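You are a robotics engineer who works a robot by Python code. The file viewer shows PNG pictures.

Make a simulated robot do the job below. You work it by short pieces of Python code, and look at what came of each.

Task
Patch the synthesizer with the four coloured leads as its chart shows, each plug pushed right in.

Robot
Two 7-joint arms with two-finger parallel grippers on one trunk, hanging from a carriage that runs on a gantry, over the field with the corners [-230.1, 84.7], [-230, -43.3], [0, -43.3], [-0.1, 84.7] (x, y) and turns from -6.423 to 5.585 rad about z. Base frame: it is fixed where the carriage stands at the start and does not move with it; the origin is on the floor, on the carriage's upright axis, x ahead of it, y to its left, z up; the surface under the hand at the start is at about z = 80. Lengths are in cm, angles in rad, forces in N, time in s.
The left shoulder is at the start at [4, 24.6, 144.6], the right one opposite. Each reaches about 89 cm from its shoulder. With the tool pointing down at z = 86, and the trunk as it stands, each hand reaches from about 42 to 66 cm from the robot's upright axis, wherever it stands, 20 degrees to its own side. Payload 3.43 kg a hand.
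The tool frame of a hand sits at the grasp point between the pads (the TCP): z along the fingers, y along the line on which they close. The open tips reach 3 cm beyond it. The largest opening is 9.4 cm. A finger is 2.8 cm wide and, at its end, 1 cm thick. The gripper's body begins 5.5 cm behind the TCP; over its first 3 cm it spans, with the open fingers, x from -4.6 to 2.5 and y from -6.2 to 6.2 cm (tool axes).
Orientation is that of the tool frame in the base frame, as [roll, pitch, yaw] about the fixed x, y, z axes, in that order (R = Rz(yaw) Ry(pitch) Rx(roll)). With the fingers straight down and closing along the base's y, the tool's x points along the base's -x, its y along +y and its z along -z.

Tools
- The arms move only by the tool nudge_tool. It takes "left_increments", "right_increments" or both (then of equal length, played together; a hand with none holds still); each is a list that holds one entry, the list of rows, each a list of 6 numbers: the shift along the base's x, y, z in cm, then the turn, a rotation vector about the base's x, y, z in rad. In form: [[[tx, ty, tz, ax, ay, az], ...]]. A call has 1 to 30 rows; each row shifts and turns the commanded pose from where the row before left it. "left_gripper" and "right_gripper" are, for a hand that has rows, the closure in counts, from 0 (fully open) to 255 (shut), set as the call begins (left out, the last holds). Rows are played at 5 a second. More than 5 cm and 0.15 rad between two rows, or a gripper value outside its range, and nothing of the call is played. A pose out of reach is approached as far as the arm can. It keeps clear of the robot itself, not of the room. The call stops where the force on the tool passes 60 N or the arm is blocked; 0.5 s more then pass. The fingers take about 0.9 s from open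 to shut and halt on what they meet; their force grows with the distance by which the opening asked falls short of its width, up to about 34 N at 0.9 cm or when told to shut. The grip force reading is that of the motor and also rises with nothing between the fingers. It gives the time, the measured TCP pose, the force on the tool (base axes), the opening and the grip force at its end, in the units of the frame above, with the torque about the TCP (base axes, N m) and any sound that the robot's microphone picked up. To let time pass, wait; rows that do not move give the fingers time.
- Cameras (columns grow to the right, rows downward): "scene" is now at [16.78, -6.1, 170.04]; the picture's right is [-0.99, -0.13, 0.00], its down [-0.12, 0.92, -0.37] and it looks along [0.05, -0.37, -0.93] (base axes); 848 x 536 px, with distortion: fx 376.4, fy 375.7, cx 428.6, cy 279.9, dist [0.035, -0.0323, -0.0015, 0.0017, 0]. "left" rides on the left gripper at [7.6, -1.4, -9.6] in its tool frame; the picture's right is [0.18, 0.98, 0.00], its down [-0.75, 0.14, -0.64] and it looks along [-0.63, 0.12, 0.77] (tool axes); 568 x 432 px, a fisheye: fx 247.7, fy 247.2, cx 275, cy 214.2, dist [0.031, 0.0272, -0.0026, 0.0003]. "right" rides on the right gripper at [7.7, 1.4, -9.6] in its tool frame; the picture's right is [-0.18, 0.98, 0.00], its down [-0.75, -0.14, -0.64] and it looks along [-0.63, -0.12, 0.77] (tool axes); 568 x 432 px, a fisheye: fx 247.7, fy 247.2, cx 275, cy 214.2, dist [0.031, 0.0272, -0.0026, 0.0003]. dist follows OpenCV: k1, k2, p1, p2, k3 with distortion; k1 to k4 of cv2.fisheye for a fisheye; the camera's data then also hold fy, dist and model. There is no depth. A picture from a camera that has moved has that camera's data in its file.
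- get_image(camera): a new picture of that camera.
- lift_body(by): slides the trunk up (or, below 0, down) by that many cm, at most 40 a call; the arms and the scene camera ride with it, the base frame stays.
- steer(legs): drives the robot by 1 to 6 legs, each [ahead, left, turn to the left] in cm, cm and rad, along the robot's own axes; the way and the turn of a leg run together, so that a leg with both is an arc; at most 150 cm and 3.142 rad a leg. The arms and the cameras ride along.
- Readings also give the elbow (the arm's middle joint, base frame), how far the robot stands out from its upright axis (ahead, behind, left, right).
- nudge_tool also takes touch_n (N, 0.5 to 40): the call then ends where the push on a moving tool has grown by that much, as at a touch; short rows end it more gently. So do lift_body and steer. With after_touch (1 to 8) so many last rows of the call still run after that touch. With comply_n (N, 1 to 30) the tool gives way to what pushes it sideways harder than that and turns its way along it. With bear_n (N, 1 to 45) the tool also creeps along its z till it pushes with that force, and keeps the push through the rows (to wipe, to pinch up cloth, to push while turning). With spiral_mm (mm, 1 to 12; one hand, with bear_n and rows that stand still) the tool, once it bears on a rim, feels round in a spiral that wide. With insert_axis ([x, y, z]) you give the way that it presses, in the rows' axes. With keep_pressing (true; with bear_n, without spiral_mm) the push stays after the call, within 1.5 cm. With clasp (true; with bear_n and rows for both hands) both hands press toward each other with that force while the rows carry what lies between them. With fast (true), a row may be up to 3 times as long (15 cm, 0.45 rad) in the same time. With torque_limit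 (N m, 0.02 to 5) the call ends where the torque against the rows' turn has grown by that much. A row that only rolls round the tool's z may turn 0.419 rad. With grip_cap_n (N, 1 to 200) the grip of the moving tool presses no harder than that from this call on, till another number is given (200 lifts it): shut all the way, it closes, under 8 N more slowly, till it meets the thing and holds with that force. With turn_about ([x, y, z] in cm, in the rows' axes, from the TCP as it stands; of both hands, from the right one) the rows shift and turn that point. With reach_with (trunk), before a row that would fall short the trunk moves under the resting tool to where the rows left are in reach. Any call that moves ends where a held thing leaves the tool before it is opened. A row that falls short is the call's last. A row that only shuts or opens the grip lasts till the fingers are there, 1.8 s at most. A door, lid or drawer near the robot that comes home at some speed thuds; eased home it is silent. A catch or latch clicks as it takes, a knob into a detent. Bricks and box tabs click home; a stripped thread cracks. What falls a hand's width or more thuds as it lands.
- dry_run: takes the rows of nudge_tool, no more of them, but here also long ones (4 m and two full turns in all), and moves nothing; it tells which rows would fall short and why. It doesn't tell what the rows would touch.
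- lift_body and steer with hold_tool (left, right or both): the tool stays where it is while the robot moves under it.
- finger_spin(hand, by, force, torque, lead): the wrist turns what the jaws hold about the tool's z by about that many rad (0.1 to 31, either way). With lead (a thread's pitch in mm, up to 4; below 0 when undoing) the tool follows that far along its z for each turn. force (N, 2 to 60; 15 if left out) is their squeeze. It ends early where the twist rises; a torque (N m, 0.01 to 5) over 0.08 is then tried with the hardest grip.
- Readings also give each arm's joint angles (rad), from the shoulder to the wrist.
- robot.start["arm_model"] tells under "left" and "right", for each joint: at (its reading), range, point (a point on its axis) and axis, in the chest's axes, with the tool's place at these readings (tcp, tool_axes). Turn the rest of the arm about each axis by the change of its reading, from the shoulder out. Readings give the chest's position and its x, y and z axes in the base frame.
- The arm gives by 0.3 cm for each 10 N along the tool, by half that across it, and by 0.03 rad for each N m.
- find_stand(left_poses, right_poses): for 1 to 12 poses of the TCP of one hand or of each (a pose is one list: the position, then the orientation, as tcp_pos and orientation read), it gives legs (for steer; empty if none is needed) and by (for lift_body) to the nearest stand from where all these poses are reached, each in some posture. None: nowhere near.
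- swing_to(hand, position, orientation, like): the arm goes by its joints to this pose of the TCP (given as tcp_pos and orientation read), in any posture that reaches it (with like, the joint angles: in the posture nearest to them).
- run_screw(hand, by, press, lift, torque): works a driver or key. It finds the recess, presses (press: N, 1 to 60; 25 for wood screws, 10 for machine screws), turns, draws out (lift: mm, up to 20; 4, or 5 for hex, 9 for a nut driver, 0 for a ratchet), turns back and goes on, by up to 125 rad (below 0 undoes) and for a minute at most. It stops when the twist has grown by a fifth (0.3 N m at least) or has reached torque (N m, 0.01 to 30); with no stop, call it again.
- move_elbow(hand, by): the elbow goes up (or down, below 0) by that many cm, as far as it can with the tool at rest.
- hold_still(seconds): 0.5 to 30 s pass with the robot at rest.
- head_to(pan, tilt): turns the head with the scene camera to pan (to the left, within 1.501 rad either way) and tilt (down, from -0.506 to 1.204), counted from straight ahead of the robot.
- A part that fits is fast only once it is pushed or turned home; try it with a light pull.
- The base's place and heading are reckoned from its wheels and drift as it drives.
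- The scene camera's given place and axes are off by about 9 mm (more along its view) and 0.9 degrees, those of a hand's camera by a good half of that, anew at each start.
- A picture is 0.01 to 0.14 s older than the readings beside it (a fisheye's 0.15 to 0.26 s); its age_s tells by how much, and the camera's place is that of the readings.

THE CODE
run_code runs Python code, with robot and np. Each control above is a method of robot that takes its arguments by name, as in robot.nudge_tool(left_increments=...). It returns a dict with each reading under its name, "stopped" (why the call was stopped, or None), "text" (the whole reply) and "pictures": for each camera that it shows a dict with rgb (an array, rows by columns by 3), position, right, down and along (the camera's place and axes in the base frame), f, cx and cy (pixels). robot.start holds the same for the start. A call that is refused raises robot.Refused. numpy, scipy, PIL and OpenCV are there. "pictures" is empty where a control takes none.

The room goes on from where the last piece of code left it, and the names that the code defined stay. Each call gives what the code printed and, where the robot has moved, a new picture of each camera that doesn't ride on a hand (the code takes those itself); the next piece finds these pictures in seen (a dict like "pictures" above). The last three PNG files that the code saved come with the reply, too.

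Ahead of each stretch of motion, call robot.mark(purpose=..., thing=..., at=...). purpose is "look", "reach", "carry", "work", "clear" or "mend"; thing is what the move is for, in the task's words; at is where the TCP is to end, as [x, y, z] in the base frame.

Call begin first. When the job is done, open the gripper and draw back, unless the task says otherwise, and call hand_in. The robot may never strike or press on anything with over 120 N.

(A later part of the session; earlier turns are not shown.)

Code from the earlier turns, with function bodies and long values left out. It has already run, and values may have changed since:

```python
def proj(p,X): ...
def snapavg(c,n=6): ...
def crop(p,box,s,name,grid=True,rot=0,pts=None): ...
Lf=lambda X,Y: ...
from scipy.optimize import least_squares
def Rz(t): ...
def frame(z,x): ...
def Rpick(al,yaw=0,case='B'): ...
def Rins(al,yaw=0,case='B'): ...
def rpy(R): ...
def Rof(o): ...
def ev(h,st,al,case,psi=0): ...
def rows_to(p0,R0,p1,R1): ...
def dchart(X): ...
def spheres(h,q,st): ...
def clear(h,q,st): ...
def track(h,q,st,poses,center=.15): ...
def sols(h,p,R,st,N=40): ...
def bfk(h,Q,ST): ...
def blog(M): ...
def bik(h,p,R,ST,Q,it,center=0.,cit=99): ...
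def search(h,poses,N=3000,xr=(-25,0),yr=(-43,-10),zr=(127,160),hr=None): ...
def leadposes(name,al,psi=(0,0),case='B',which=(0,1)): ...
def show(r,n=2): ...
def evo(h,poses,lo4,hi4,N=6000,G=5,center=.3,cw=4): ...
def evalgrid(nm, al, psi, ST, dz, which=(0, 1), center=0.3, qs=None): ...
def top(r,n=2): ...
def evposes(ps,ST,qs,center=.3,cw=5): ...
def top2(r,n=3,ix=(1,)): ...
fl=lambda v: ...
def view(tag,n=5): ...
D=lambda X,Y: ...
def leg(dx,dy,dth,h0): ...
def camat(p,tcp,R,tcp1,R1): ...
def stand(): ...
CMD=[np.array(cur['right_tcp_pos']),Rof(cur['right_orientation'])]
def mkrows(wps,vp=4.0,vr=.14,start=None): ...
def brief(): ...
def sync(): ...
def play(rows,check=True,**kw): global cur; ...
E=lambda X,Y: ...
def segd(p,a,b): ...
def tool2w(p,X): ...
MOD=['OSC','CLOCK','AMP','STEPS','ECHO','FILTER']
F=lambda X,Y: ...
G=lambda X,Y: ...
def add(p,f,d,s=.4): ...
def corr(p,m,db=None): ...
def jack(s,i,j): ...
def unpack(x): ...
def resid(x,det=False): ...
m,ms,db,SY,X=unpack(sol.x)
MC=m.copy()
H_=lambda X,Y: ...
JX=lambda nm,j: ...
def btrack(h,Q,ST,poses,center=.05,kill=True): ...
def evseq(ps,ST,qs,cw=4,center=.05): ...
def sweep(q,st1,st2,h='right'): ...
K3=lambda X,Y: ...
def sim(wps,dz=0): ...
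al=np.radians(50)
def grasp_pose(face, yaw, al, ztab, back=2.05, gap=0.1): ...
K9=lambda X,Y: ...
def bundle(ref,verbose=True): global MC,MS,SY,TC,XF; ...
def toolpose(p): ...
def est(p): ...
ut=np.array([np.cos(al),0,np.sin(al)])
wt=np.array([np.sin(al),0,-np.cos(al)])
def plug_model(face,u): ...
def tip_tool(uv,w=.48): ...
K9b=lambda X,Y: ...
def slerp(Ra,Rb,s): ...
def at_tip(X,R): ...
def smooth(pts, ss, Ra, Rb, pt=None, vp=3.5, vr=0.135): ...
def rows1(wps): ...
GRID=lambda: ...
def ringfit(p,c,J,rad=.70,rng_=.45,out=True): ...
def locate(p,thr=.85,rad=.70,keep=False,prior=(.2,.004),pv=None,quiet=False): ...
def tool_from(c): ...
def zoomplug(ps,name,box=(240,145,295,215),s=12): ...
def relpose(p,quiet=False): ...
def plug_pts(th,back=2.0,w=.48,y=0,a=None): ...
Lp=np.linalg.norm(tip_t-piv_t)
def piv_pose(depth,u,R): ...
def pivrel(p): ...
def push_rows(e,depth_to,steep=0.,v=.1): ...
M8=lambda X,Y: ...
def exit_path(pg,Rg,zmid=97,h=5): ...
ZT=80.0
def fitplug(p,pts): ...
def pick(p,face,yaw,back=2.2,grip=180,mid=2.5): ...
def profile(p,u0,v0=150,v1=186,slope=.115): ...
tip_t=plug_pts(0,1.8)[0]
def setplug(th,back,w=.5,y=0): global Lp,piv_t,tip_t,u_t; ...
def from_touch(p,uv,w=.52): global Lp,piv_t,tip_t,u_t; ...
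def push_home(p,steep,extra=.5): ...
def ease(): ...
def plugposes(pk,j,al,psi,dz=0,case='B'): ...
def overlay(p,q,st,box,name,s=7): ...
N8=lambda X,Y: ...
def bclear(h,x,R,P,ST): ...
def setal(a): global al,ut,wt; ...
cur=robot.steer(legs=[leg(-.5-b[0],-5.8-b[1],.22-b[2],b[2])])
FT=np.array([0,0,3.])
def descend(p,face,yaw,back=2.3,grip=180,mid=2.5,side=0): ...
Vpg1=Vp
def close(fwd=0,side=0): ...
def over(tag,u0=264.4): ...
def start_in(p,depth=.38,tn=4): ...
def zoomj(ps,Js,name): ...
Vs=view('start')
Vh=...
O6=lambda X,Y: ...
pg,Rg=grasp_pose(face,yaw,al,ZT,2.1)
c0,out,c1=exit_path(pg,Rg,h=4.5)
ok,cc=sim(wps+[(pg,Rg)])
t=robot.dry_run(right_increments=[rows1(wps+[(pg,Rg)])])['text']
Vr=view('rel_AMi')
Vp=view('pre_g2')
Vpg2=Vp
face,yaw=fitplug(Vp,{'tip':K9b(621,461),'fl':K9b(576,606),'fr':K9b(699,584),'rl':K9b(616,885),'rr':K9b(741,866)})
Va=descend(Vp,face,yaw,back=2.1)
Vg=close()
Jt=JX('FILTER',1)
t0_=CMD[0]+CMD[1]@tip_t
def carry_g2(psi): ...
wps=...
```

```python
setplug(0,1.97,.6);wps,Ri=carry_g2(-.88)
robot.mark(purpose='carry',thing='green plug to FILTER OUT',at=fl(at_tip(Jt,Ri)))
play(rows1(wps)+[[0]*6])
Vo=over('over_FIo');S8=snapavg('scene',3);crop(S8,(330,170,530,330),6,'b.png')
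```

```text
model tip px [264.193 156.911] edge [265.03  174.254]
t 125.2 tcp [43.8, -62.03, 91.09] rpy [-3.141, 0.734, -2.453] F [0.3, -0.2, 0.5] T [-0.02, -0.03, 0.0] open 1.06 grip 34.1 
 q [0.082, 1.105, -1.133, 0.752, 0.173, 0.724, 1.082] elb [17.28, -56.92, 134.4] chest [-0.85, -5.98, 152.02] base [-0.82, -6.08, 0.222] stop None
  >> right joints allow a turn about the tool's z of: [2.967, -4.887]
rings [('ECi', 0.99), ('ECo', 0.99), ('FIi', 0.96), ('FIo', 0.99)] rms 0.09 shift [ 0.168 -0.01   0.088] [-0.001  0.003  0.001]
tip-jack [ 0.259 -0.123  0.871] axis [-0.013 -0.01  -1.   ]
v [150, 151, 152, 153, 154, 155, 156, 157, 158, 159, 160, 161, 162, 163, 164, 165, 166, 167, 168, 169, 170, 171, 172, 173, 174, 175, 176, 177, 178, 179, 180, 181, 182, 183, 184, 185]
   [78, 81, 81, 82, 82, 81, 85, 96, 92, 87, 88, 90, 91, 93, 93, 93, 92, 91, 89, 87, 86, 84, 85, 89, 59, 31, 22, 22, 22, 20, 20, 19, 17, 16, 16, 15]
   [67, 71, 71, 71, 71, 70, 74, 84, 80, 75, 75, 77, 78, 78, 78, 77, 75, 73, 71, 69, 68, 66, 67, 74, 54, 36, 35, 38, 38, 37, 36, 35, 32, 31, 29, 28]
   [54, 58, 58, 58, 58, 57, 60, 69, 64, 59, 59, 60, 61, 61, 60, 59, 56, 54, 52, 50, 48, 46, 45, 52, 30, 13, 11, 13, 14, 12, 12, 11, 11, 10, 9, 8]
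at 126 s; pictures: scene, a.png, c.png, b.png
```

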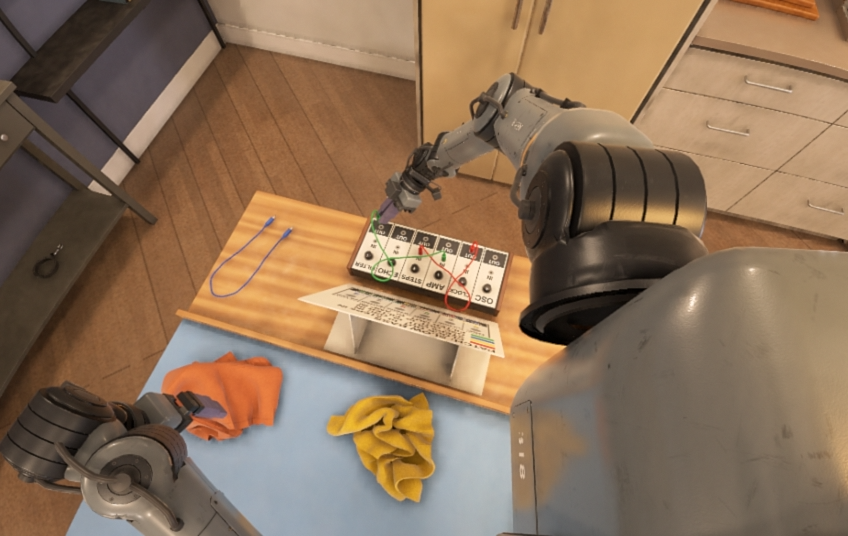

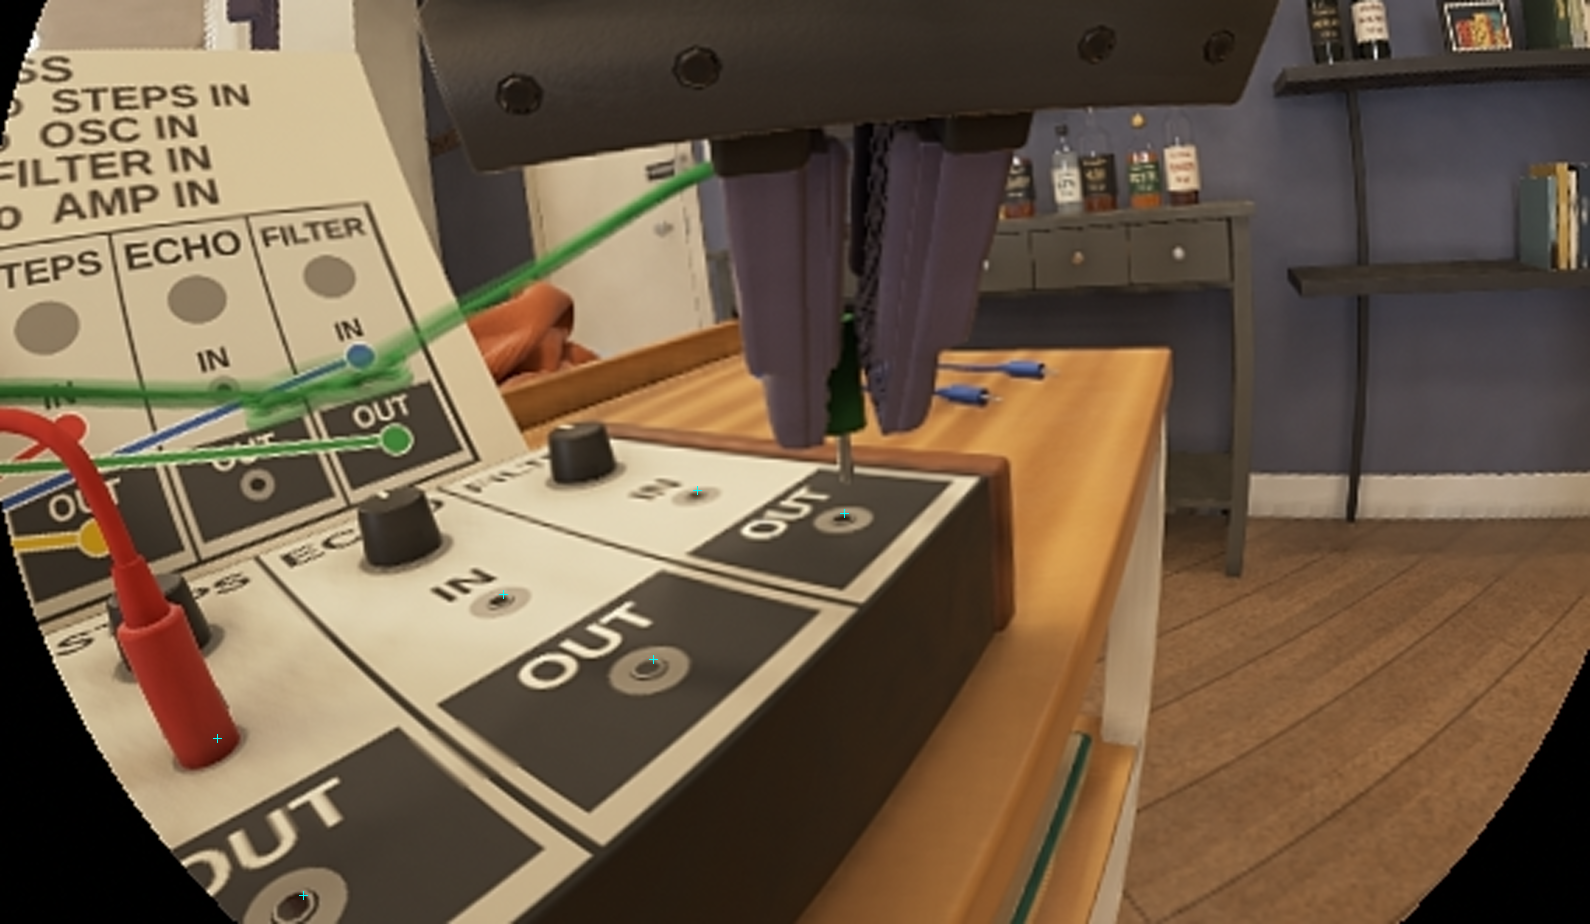

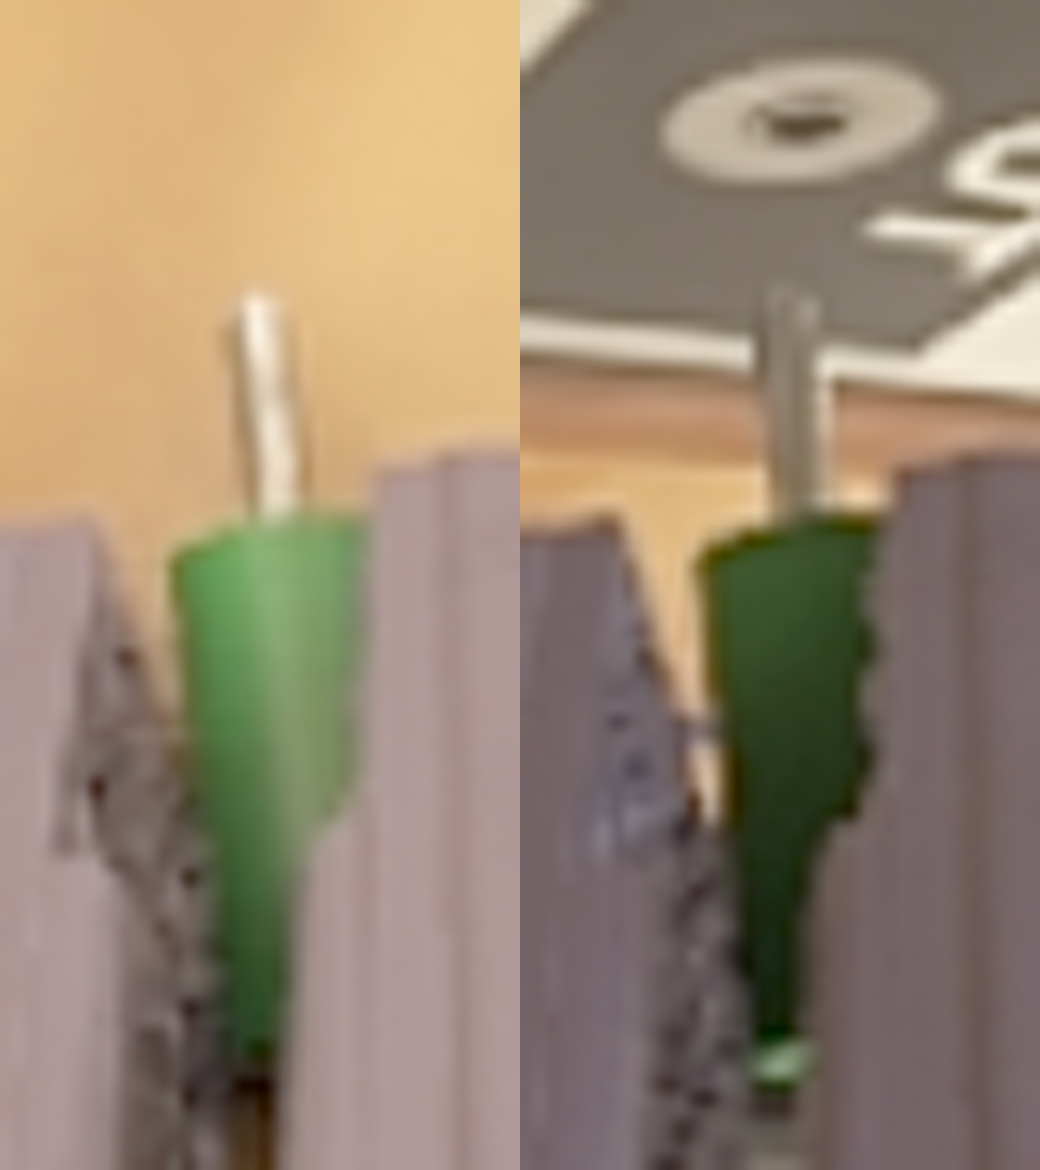

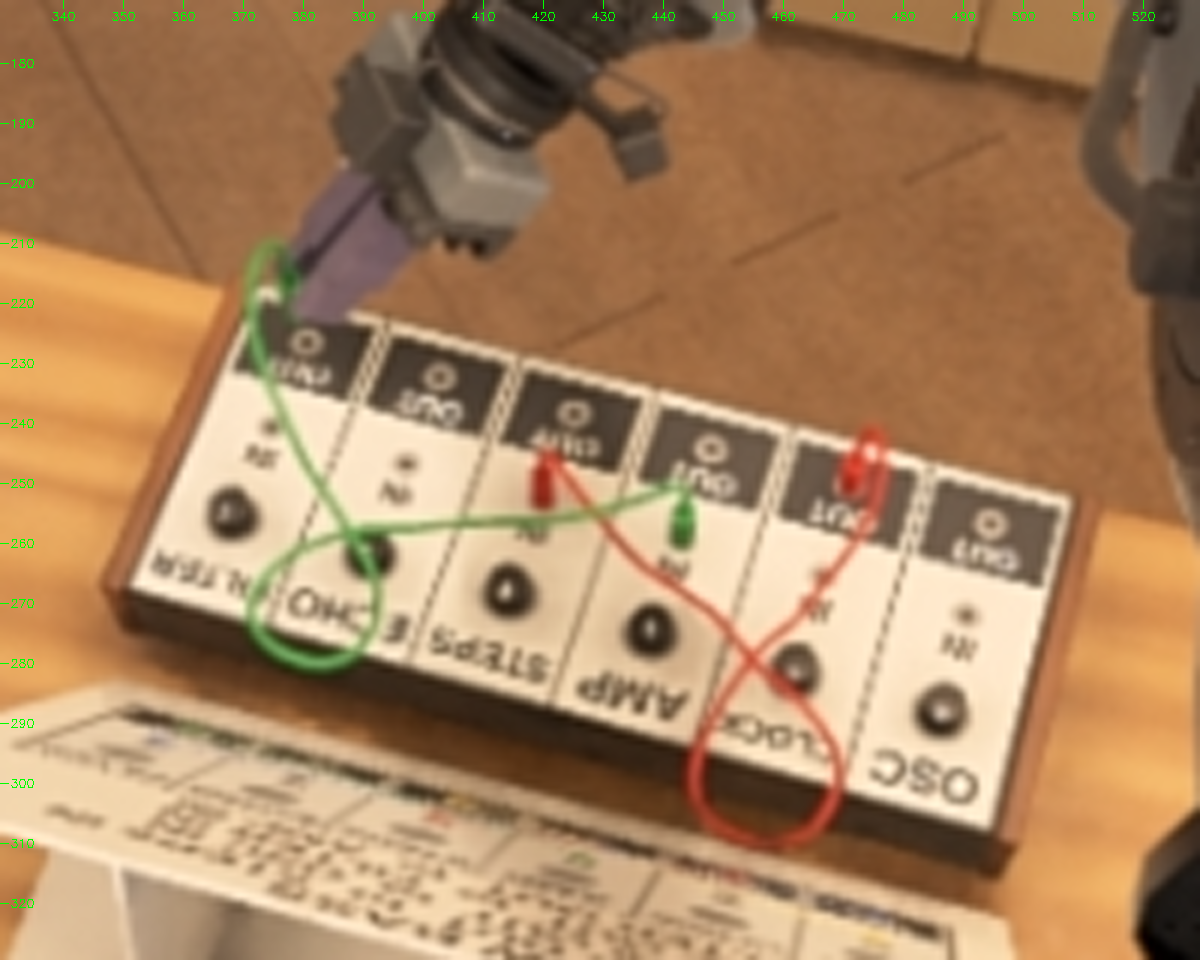

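```python
def insert(Vo,name,steep=10):
    global Vs,Vh
    robot.mark(purpose='work',thing=name,at=fl(at_tip(Jt-[0,0,1.4],CMD[1])))
    Vs,d=start_in(Vo,.6,8)
    if d[2]<-.3:
        Vh,heard=push_home(Vs,steep,.42)
        if heard: Vh=ease()
        crop(Vh,(210,130,330,230),7,'b.png',rot=2,grid=False)
def ease():
    fz=cur.get('right_mean force',cur['right_wrist_force'])[2];up=max(fz,0)/27+.07
    play([[0,0,up/3,0,0,0]]*3+[[0]*6]*2,check=False);print('mean',cur.get('right_mean force'))
    V=view('pull');e,R=pivrel(V);print('gap',e[2]-(Lp-1.4));return V
setplug(0,1.98,.62,.02)
insert(Vo,'green plug into FILTER OUT')
```

```text
model tip px [264.415 156.624] edge [265.265 173.97 ]
tip-jack [ 0.23  -0.12   0.862] axis [-0.013 -0.01  -1.   ]
t 126.2 tcp [43.59, -61.85, 90.57] rpy [-3.141, 0.734, -2.453] F [-0.5, 0.4, 0.1] T [-0.03, -0.01, 0.02] open 1.06 grip 33.3 
 q [0.08, 1.089, -1.133, 0.735, 0.176, 0.73, 1.079] elb [17.28, -56.5, 134.09] chest [-0.86, -5.99, 152.02] base [-0.82, -6.08, 0.222] stop None
  >> right joints allow a turn about the tool's z of: [2.967, -4.887]
too few rings [(4, 1, array([332.796,  98.143]), 0.9163720011711121, (np.float64(-0.55), np.float64(-0.225)))]
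tip-jack [-0.277  0.04   0.246]
t 128.6 tcp [43.68, -61.91, 90.11] rpy [-3.139, 0.739, -2.45] F [-1.1, 1.1, 0.7] T [0.01, 0.02, 0.03] open 1.06 grip 33.5 
 q [0.098, 1.061, -1.134, 0.688, 0.164, 0.752, 1.065] elb [17.67, -55.91, 133.35] chest [-0.86, -5.99, 152.01] base [-0.82, -6.08, 0.222] stop stopped in row 9 (right hand): the force on the tool changed by as much as was asked; the commanded pose now lies on the row's line, as far along as the tool got
  >> right joints allow a turn about the tool's z of: [2.967, -4.712]
  >> stopped in row 9 (right hand): the force on the tool changed by as much as was asked; the commanded pose now lies on the row's line, as far along as the tool got
tip-jack now [ 0.229  0.037 -0.093]
at 129 s; pictures: scene, a.png
```

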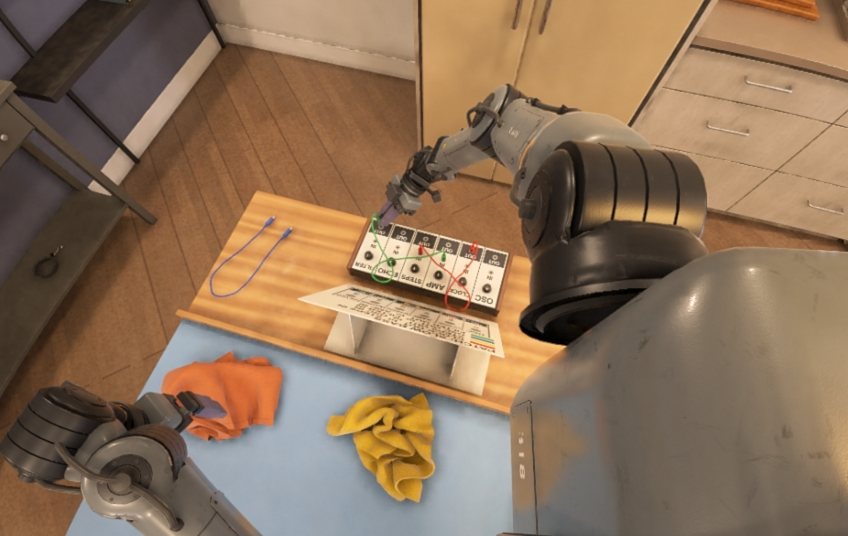

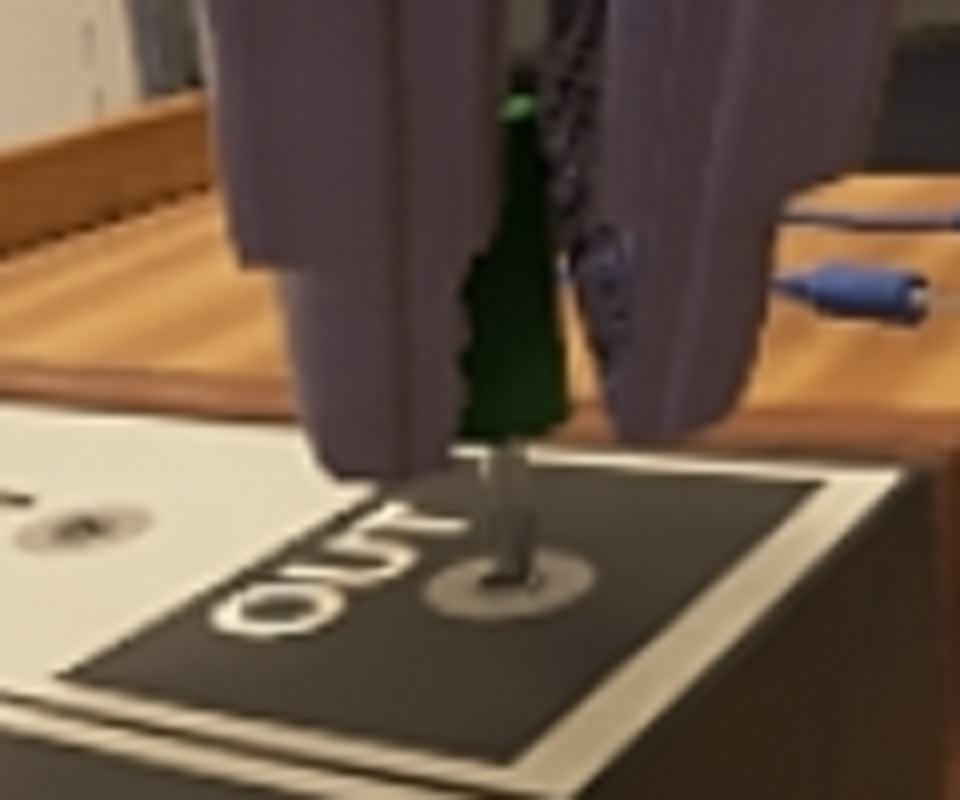

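```python
LASTSH=[np.zeros(3)]
def locate(p,thr=.85,rad=.715,keep=False,prior=(.25,.004),quiet=False):
    M=np.stack([p['right'],p['down'],p['along']],1);best=None
    for sh in[LASTSH[0],np.zeros(3)]+[np.array(v) for v in([0,0,.15],[.35,0,.1],[-.35,0,.1],[0,.35,.1],[0,-.35,.1],[0,0,-.15])]:
        pv=np.r_[M.T@sh,0,0,0]
        for it in range(2):
            c=corr(p,MC+pv);ob=[]
            for i in range(6):
                for j in(0,1):
                    r=ringfit(p,c,jack(SY,i,j),rad,.6 if it==0 else .3,j==1)
                    if r and r[1]>thr:ob.append((i,j,*r))
            if len(ob)<1+it:break
            Xs=[jack(SY,i,j) for i,j,*_ in ob];U=np.array([o[2] for o in ob])
            pv=least_squares(lambda v:np.r_[(proj(corr(p,MC+v),Xs)-U).ravel()/.3,v[:3]/prior[0],v[3:]/prior[1]],pv,loss='soft_l1').x
        else:
            if best is None or len(ob)>len(best[1]):best=(pv,ob,Xs,U)
            if len(ob)>=3:break
    if best is None:raise RuntimeError('no rings')
    pv,ob,Xs,U=best;c=corr(p,MC+pv);e=proj(c,Xs)-U;LASTSH[0]=c['position']-corr(p,MC)['position']
    if not quiet or len(ob)<3:print('rings',[(MOD[o[0]][:2]+'io'[o[1]],round(o[3],2)) for o in ob],'rms',np.sqrt((e**2).mean()).round(2),'shift',LASTSH[0])
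    return c
def retry(Vs,steep=10):
    global Vh
    d=relpose(Vs);P0=CMD[0]-d
    play(mkrows([(P0+[0,0,0],CMD[1],.14),(P0+[0,0,-.6],CMD[1],.12)])+[[0]*6],touch_n=8)
    V=view('start');d=relpose(V);crop(V,(210,130,330,230),7,'a.png',rot=2,grid=False)
    if d[2]<-.3:
        Vh,heard=push_home(V,steep,.42)
        if heard: Vh=ease()
        crop(Vh,(210,130,330,230),7,'b.png',rot=2,grid=False)
    return V
Vs=retry(Vs)
```

```text
rings [('STo', 0.93), ('ECi', 0.98), ('ECo', 0.99), ('FIi', 0.94), ('FIo', 0.88)] rms 0.13 shift [0.204 0.003 0.017]
tip-jack [ 0.229  0.038 -0.093] axis [-0.009 -0.009 -1.   ]
t 130.4 tcp [43.63, -61.97, 89.81] rpy [-3.141, 0.741, -2.448] F [-2.0, 1.3, 4.7] T [0.12, 0.0, 0.07] open 1.06 grip 33.1 
 q [0.101, 1.038, -1.131, 0.651, 0.164, 0.773, 1.058] elb [17.67, -55.45, 132.79] chest [-0.85, -6.0, 152.02] base [-0.82, -6.08, 0.222] stop None
  >> right joints allow a turn about the tool's z of: [2.793, -4.712]
rings [('STo', 0.97), ('ECi', 0.98), ('ECo', 0.99), ('FIi', 0.93)] rms 0.17 shift [ 0.286 -0.149  0.158]
tip-jack [ 0.07   0.036 -0.453] axis [-0.009 -0.004 -1.   ]
pivot-jack [0.1   0.07  2.929]
finger corner over the face 0.37
t 133.7 tcp [43.77, -61.79, 89.09] rpy [3.134, 0.576, -2.453] F [-2.6, 4.4, 14.5] T [0.35, -0.22, 0.12] open 1.07 grip 33.9 
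 q [0.209, 1.112, -1.253, 0.777, -0.012, 0.609, 1.023] elb [19.18, -56.49, 135.11] chest [-0.83, -6.02, 152.02] base [-0.82, -6.08, 0.222] stop None
  >> right joints allow a turn about the tool's z of: [3.142, -5.061]
  >> heard: snap
pivot-jack [0.171 0.023 1.905]
gap -0.07472225542965871
t 134.8 tcp [43.74, -61.81, 89.12] rpy [3.14, 0.56, -2.454] F [0.6, -1.2, -3.3] T [-0.05, -0.08, -0.05] open 1.07 grip 33.7 
 q [0.209, 1.126, -1.255, 0.806, -0.021, 0.578, 1.025] elb [19.46, -56.69, 135.44] chest [-0.84, -5.98, 152.01] base [-0.82, -6.09, 0.222] stop None
  >> right joints allow a turn about the tool's z of: [3.316, -5.236]
mean [1.93, -0.21, -3.15]
pivot-jack [0.125 0.055 1.907]
gap -0.07321547739057221
at 135 s; pictures: scene, a.png, b.png
```

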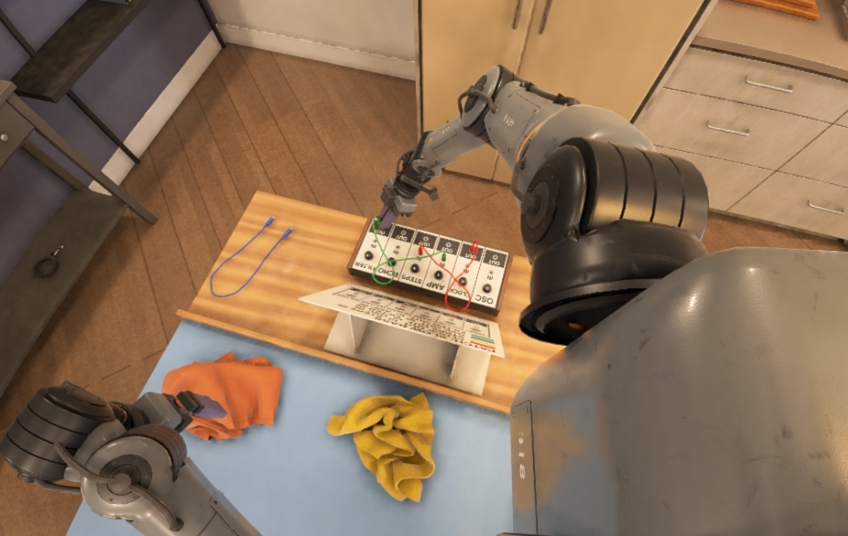

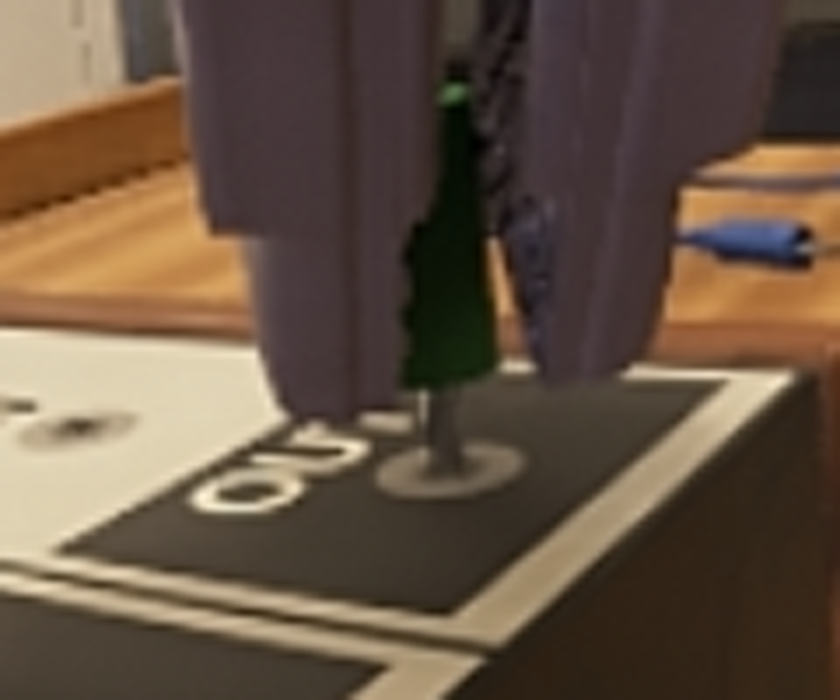

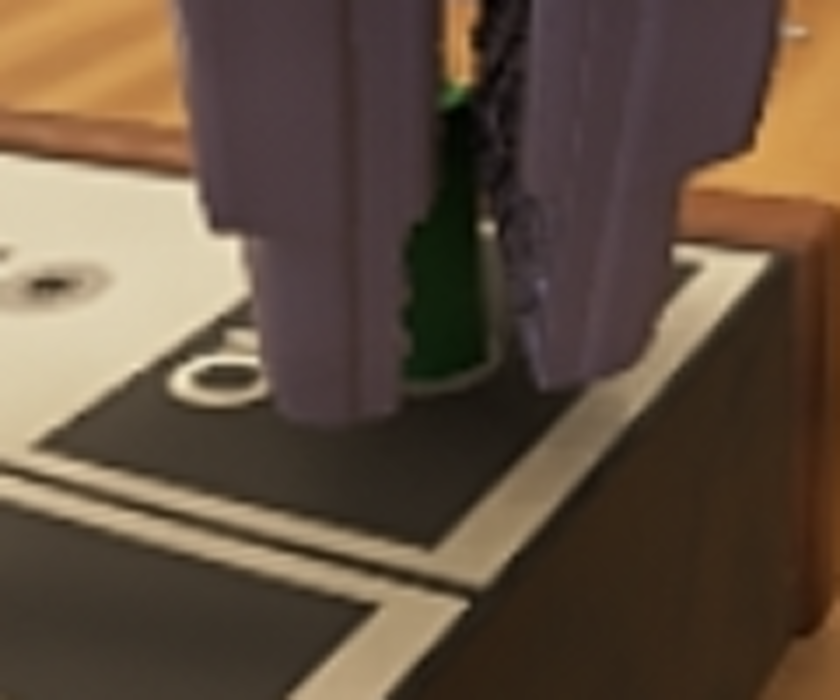

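```python
crop(Vpg2,(280,110,410,190),11,'a.png');crop(Vpg1,(425,135,500,245),9,'b.png')
fy1,yy1=fitplug(Vpg2,{'tip':K9b(836,292),'fl':K9b(974,226),'fr':K9b(975,350),'rl':K9b(1252,221),'rr':K9b(1256,348)})
fy2,yy2=fitplug(Vpg2,{'tip':Lf(609,247),'fl':Lf(641,245),'fr':Lf(632,270),'rl':Lf(697,266),'rr':Lf(690,291)})
u1=Rz(yy1)@[0,-1,0];v1=Rpick(al,yy1)[:,1];u2=Rz(yy2)@[0,-1,0]
for s in[0,1,2,2.6,3.6]:
    X=fy2-s*u2-fy1;print(s,'behind',round(-X@u1,2),'side',round(X@v1,2))
for ad in[47,42]:
  for dy in[0,-.15]:
    pg,Rg=grasp_pose(fy1,yy1+dy,np.radians(ad),ZT,2.0);c0,out,c1=exit_path(pg,Rg,h=3.5)
    wps=smooth([c0,out,out+[-4,-6,5],[15,-68,97],[-8,-58,92],c1],[0,0,0,.35,.85,1],CMD[1],Rg,FT,vp=4)
    print(ad,dy,len(wps));sim(wps+[(pg,Rg)]);print(robot.dry_run(right_increments=[rows1(wps+[(pg,Rg)])])['text'])
```

```text
plug [-14.927 -52.573   0.329] res 1.19
plug [-18.244 -52.618  -0.099] res 1.28
0 behind 1.03 side 3.15
1 behind 1.94 side 2.74
2 behind 2.85 side 2.33
2.6 behind 3.39 side 2.08
3.6 behind 4.3 side 1.66
47 0 19
sim ok True margin [0.03] clear chart/table/self [[16.9  7.4 12.2]] sv [0.25] q [-0.61  0.38 -1.54  0.77  1.16 -1.03 -0.7 ]
every row is in reach
47 -0.15 19
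sim ok True margin [0.13] clear chart/table/self [[16.3  7.4  9.7]] sv [0.23] q [-0.57  0.46 -1.55  0.93  1.05 -1.16 -0.57]
every row is in reach
42 0 19
sim ok True margin [0.12] clear chart/table/self [[17.3  8.3 12.8]] sv [0.25] q [-0.62  0.47 -1.55  0.9   1.12 -0.99 -0.68]
every row is in reach
42 -0.15 19
sim ok True margin [0.23] clear chart/table/self [[16.6  8.3 10.7]] sv [0.25] q [-0.58  0.54 -1.55  1.04  1.   -1.09 -0.53]
every row is in reach
at 135 s; pictures: scene, a.png, b.png
```

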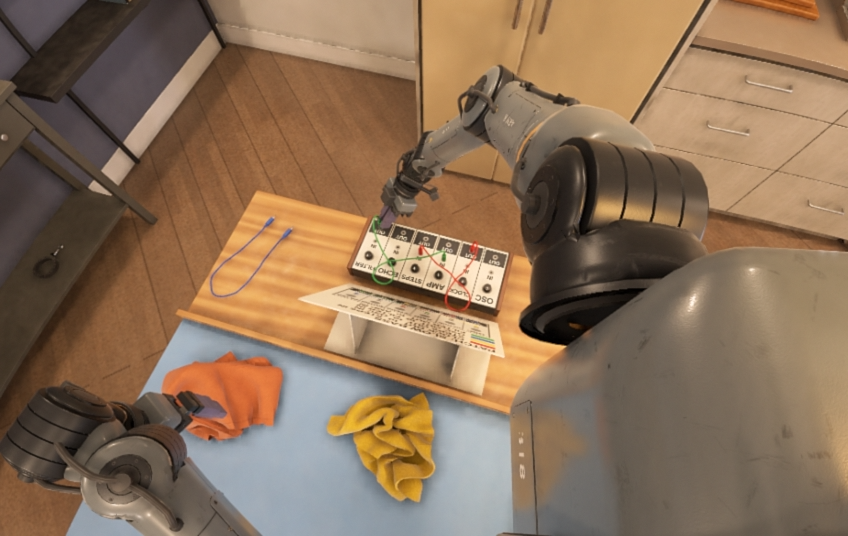

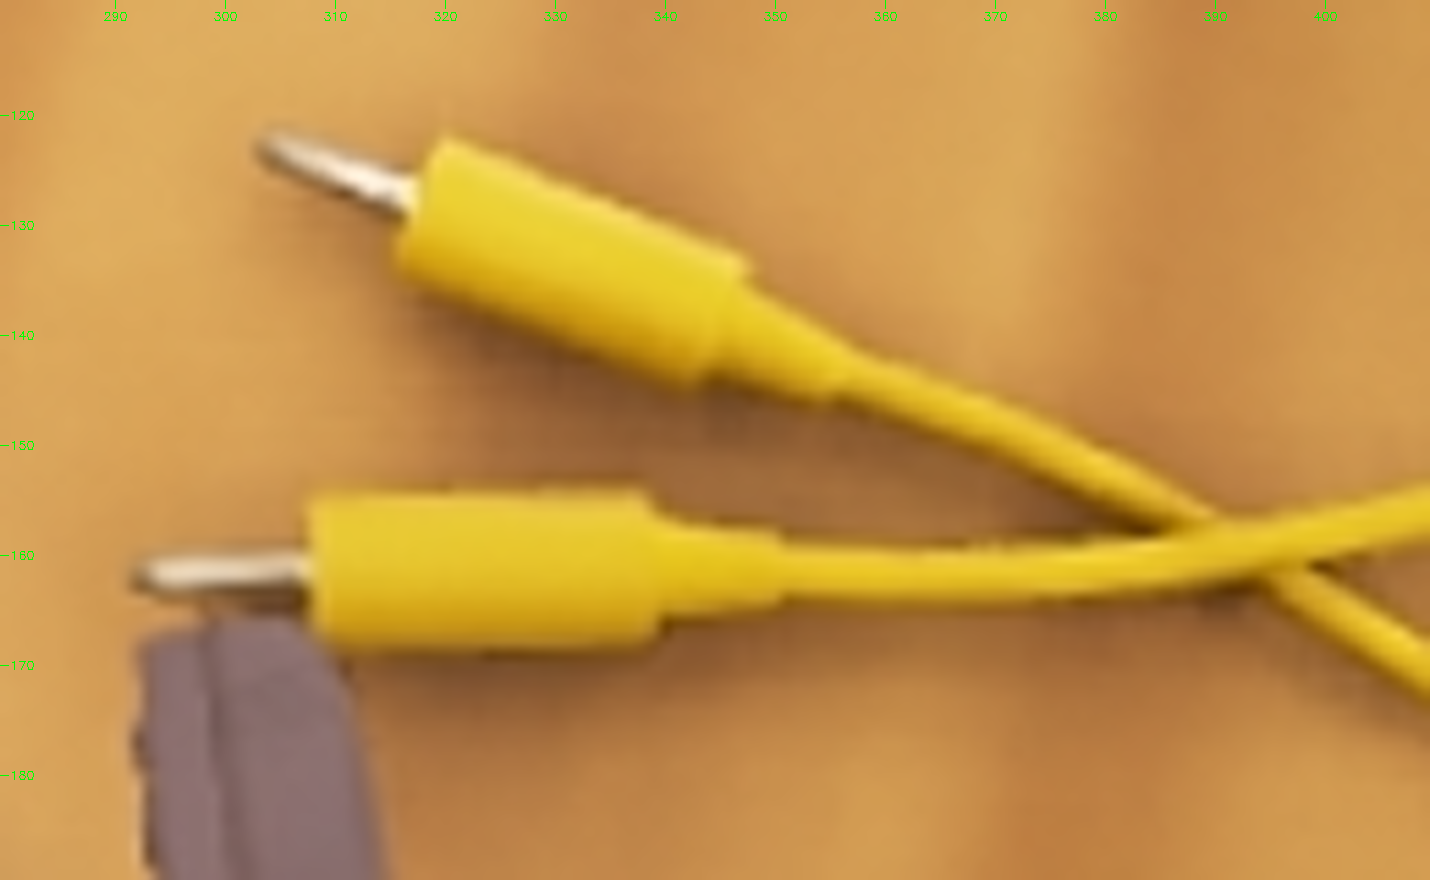

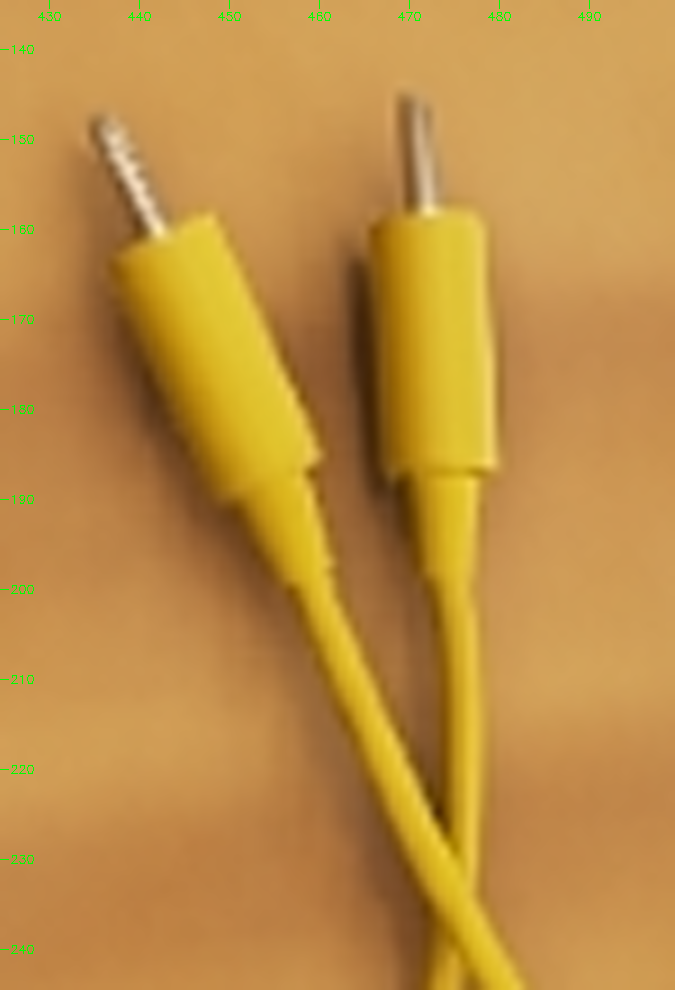

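```python
setal(45)
pg,Rg=grasp_pose(fy1,yy1,al,ZT,2.05);c0,out,c1=exit_path(pg,Rg,h=1.7)
wps=smooth([c0,out,out+[-4,-6,5],[15,-68,97],[-8,-57,92],c1+[0,0,1.5],c1],[0,0,0,.35,.85,1,1],CMD[1],Rg,FT,vp=4)
ok,cc=sim(wps+[(pg,Rg)]);t=robot.dry_run(right_increments=[rows1(wps+[(pg-[0,0,.5],Rg)])])['text'];assert ok and cc.min()>3 and 'every' in t
robot.mark(purpose='clear',thing='green plug in FILTER OUT',at=fl(wps[1][0]))
play([[0]*6],right_gripper=202,check=False)
Vr=view('rel_FIo')
robot.mark(purpose='reach',thing='yellow lead, first plug',at=fl(pg))
play(rows1(wps)+[[0]*6])
Vp=view('pre_y1');crop(Vp,(200,130,340,270),9,'c.png');crop(Vr,(210,130,330,250),6,'b.png',rot=2,grid=False)
```

```text
sim ok True margin [0.] clear chart/table/self [[16.6  7.8 12.5]] sv [0.25] q [-0.62  0.41 -1.53  0.82  1.15 -1.   -0.71]
t 136.0 tcp [43.74, -61.81, 89.13] rpy [3.139, 0.56, -2.454] F [0.1, 0.1, 0.2] T [-0.01, -0.01, 0.02] open 1.95 grip 0.1 
 q [0.211, 1.124, -1.257, 0.805, -0.024, 0.579, 1.023] elb [19.51, -56.4, 135.25] chest [-0.85, -5.99, 152.02] base [-0.82, -6.08, 0.222] stop None
  >> right joints allow a turn about the tool's z of: [3.142, -5.236]
t 140.5 tcp [-15.78, -49.32, 84.88] rpy [3.14, -0.789, -1.246] F [0.6, 1.3, 0.2] T [0.0, -0.01, -0.02] open 1.95 grip 0.0 
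 q [-0.675, 0.429, -1.442, 0.902, 1.251, -0.956, -0.859] elb [-8.25, -44.64, 126.84] chest [-0.85, -5.99, 151.99] base [-0.82, -6.09, 0.222] stop None
  >> right joints allow a turn about the tool's z of: [4.887, -4.887]
at 140 s; pictures: scene, c.png, b.png
```

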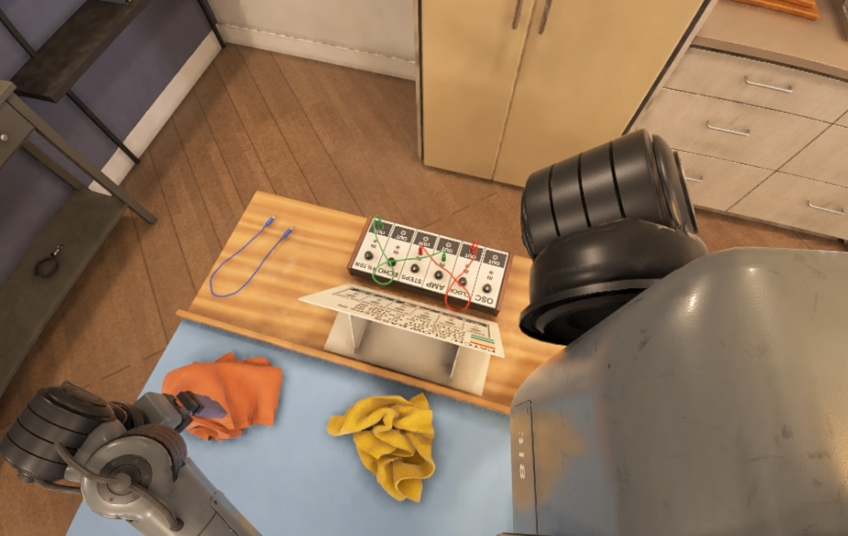

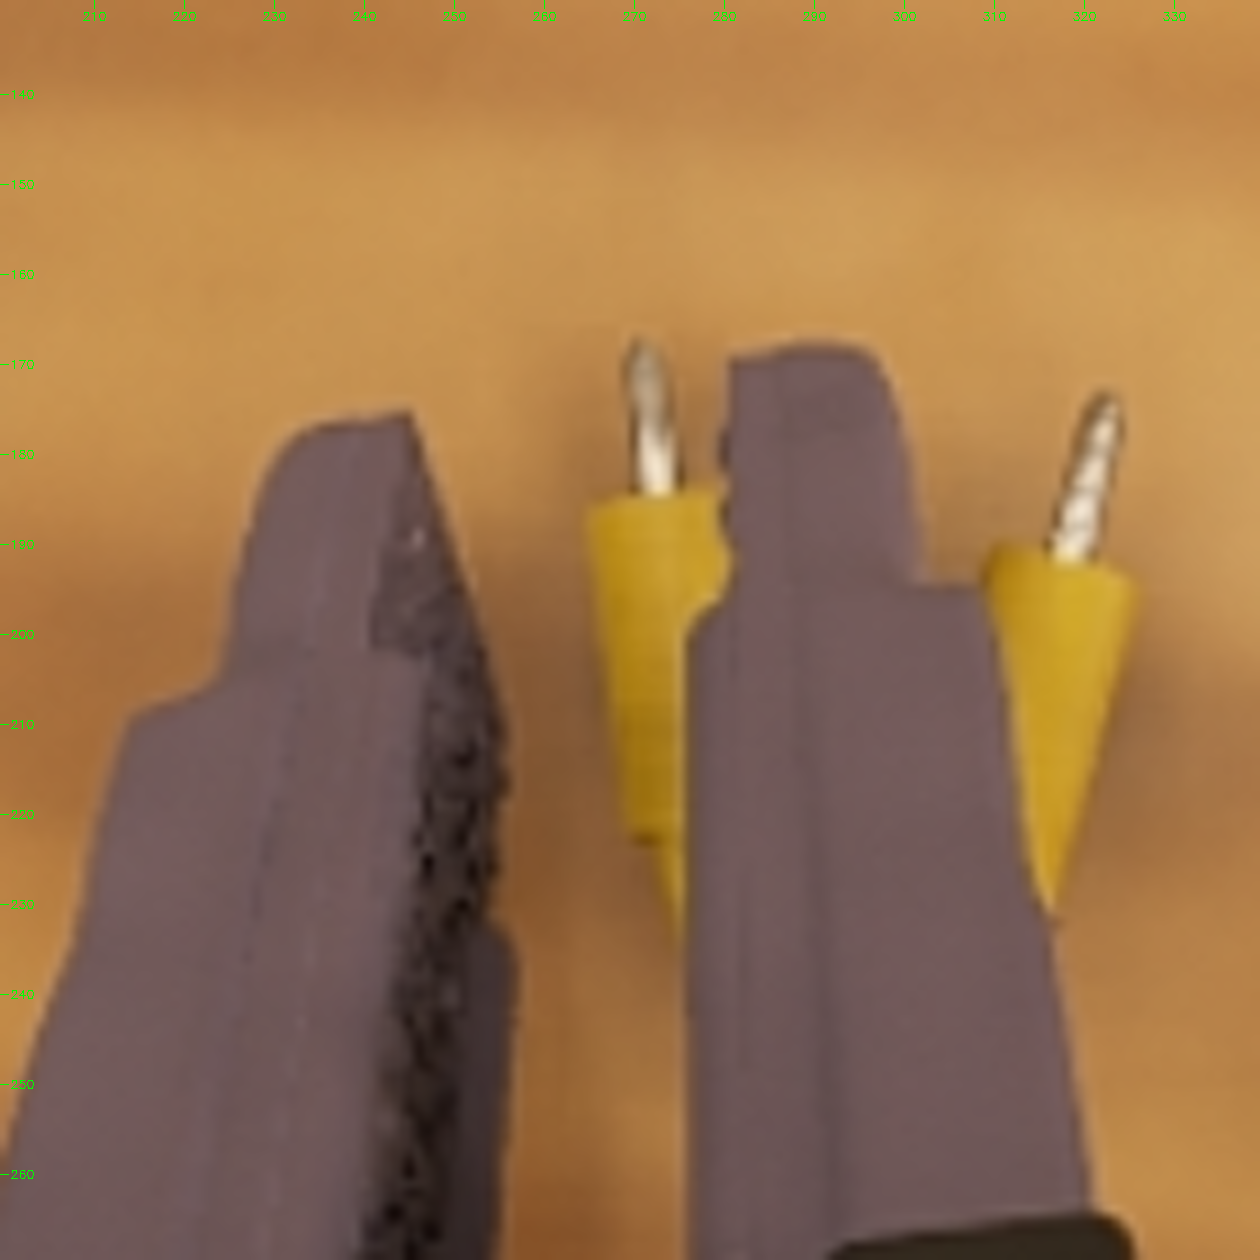

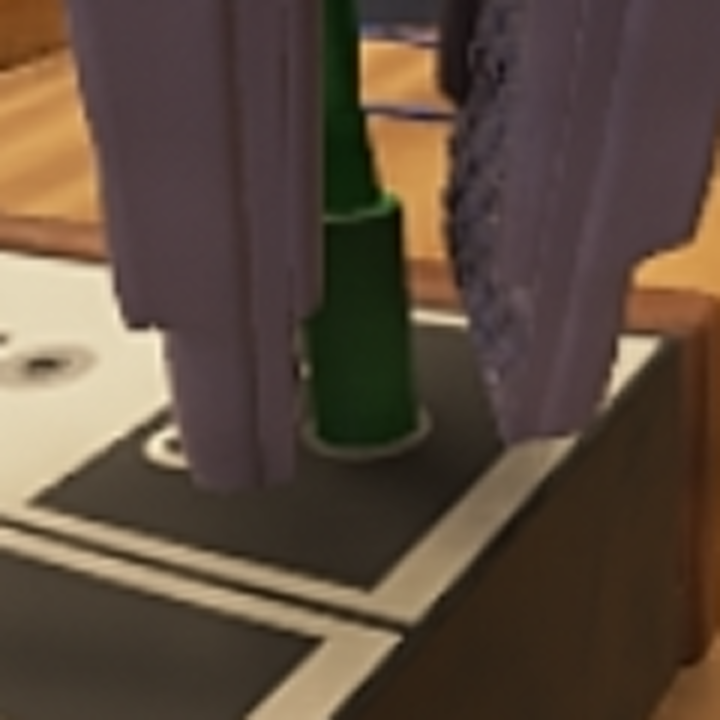

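```python
ZT=80.05
face,yaw=fitplug(Vp,{'tip':K9b(644,347),'fl':K9b(586,509),'rl':K9b(622,842)})
t,R=toolpose(Vp);e=R.T@(face-t)-[-1.4,0,3];print('back',e@ut,'side',e[1],'below',e@wt)
Va=descend(Vp,face,yaw,back=2.05,grip=202,mid=1.4,side=-.15)
```

```text
plug [-15.038 -52.293   0.303] res 0.05
back 1.6782944506743613 side 0.1540477522443117 below -1.0854426785197455
sim ok True margin [0.3] clear chart/table/self [[19.3  7.7 14.2]] sv [0.28] q [-0.66  0.39 -1.41  0.83  1.17 -0.94 -0.78]
t 143.8 tcp [-15.78, -49.24, 83.13] rpy [3.139, -0.788, -1.265] F [-0.1, 0.3, 1.0] T [0.04, 0.01, 0.01] open 1.95 grip 0.1 
 q [-0.66, 0.386, -1.408, 0.824, 1.166, -0.934, -0.791] elb [-8.35, -43.28, 126.01] chest [-0.85, -6.0, 151.99] base [-0.82, -6.08, 0.222] stop None
  >> right joints allow a turn about the tool's z of: [4.887, -4.887]
  >> a touch in row 12; it went on from row 17
over planned [ 0.043  0.008 -0.005]
at 144 s; pictures: scene, c.png
```

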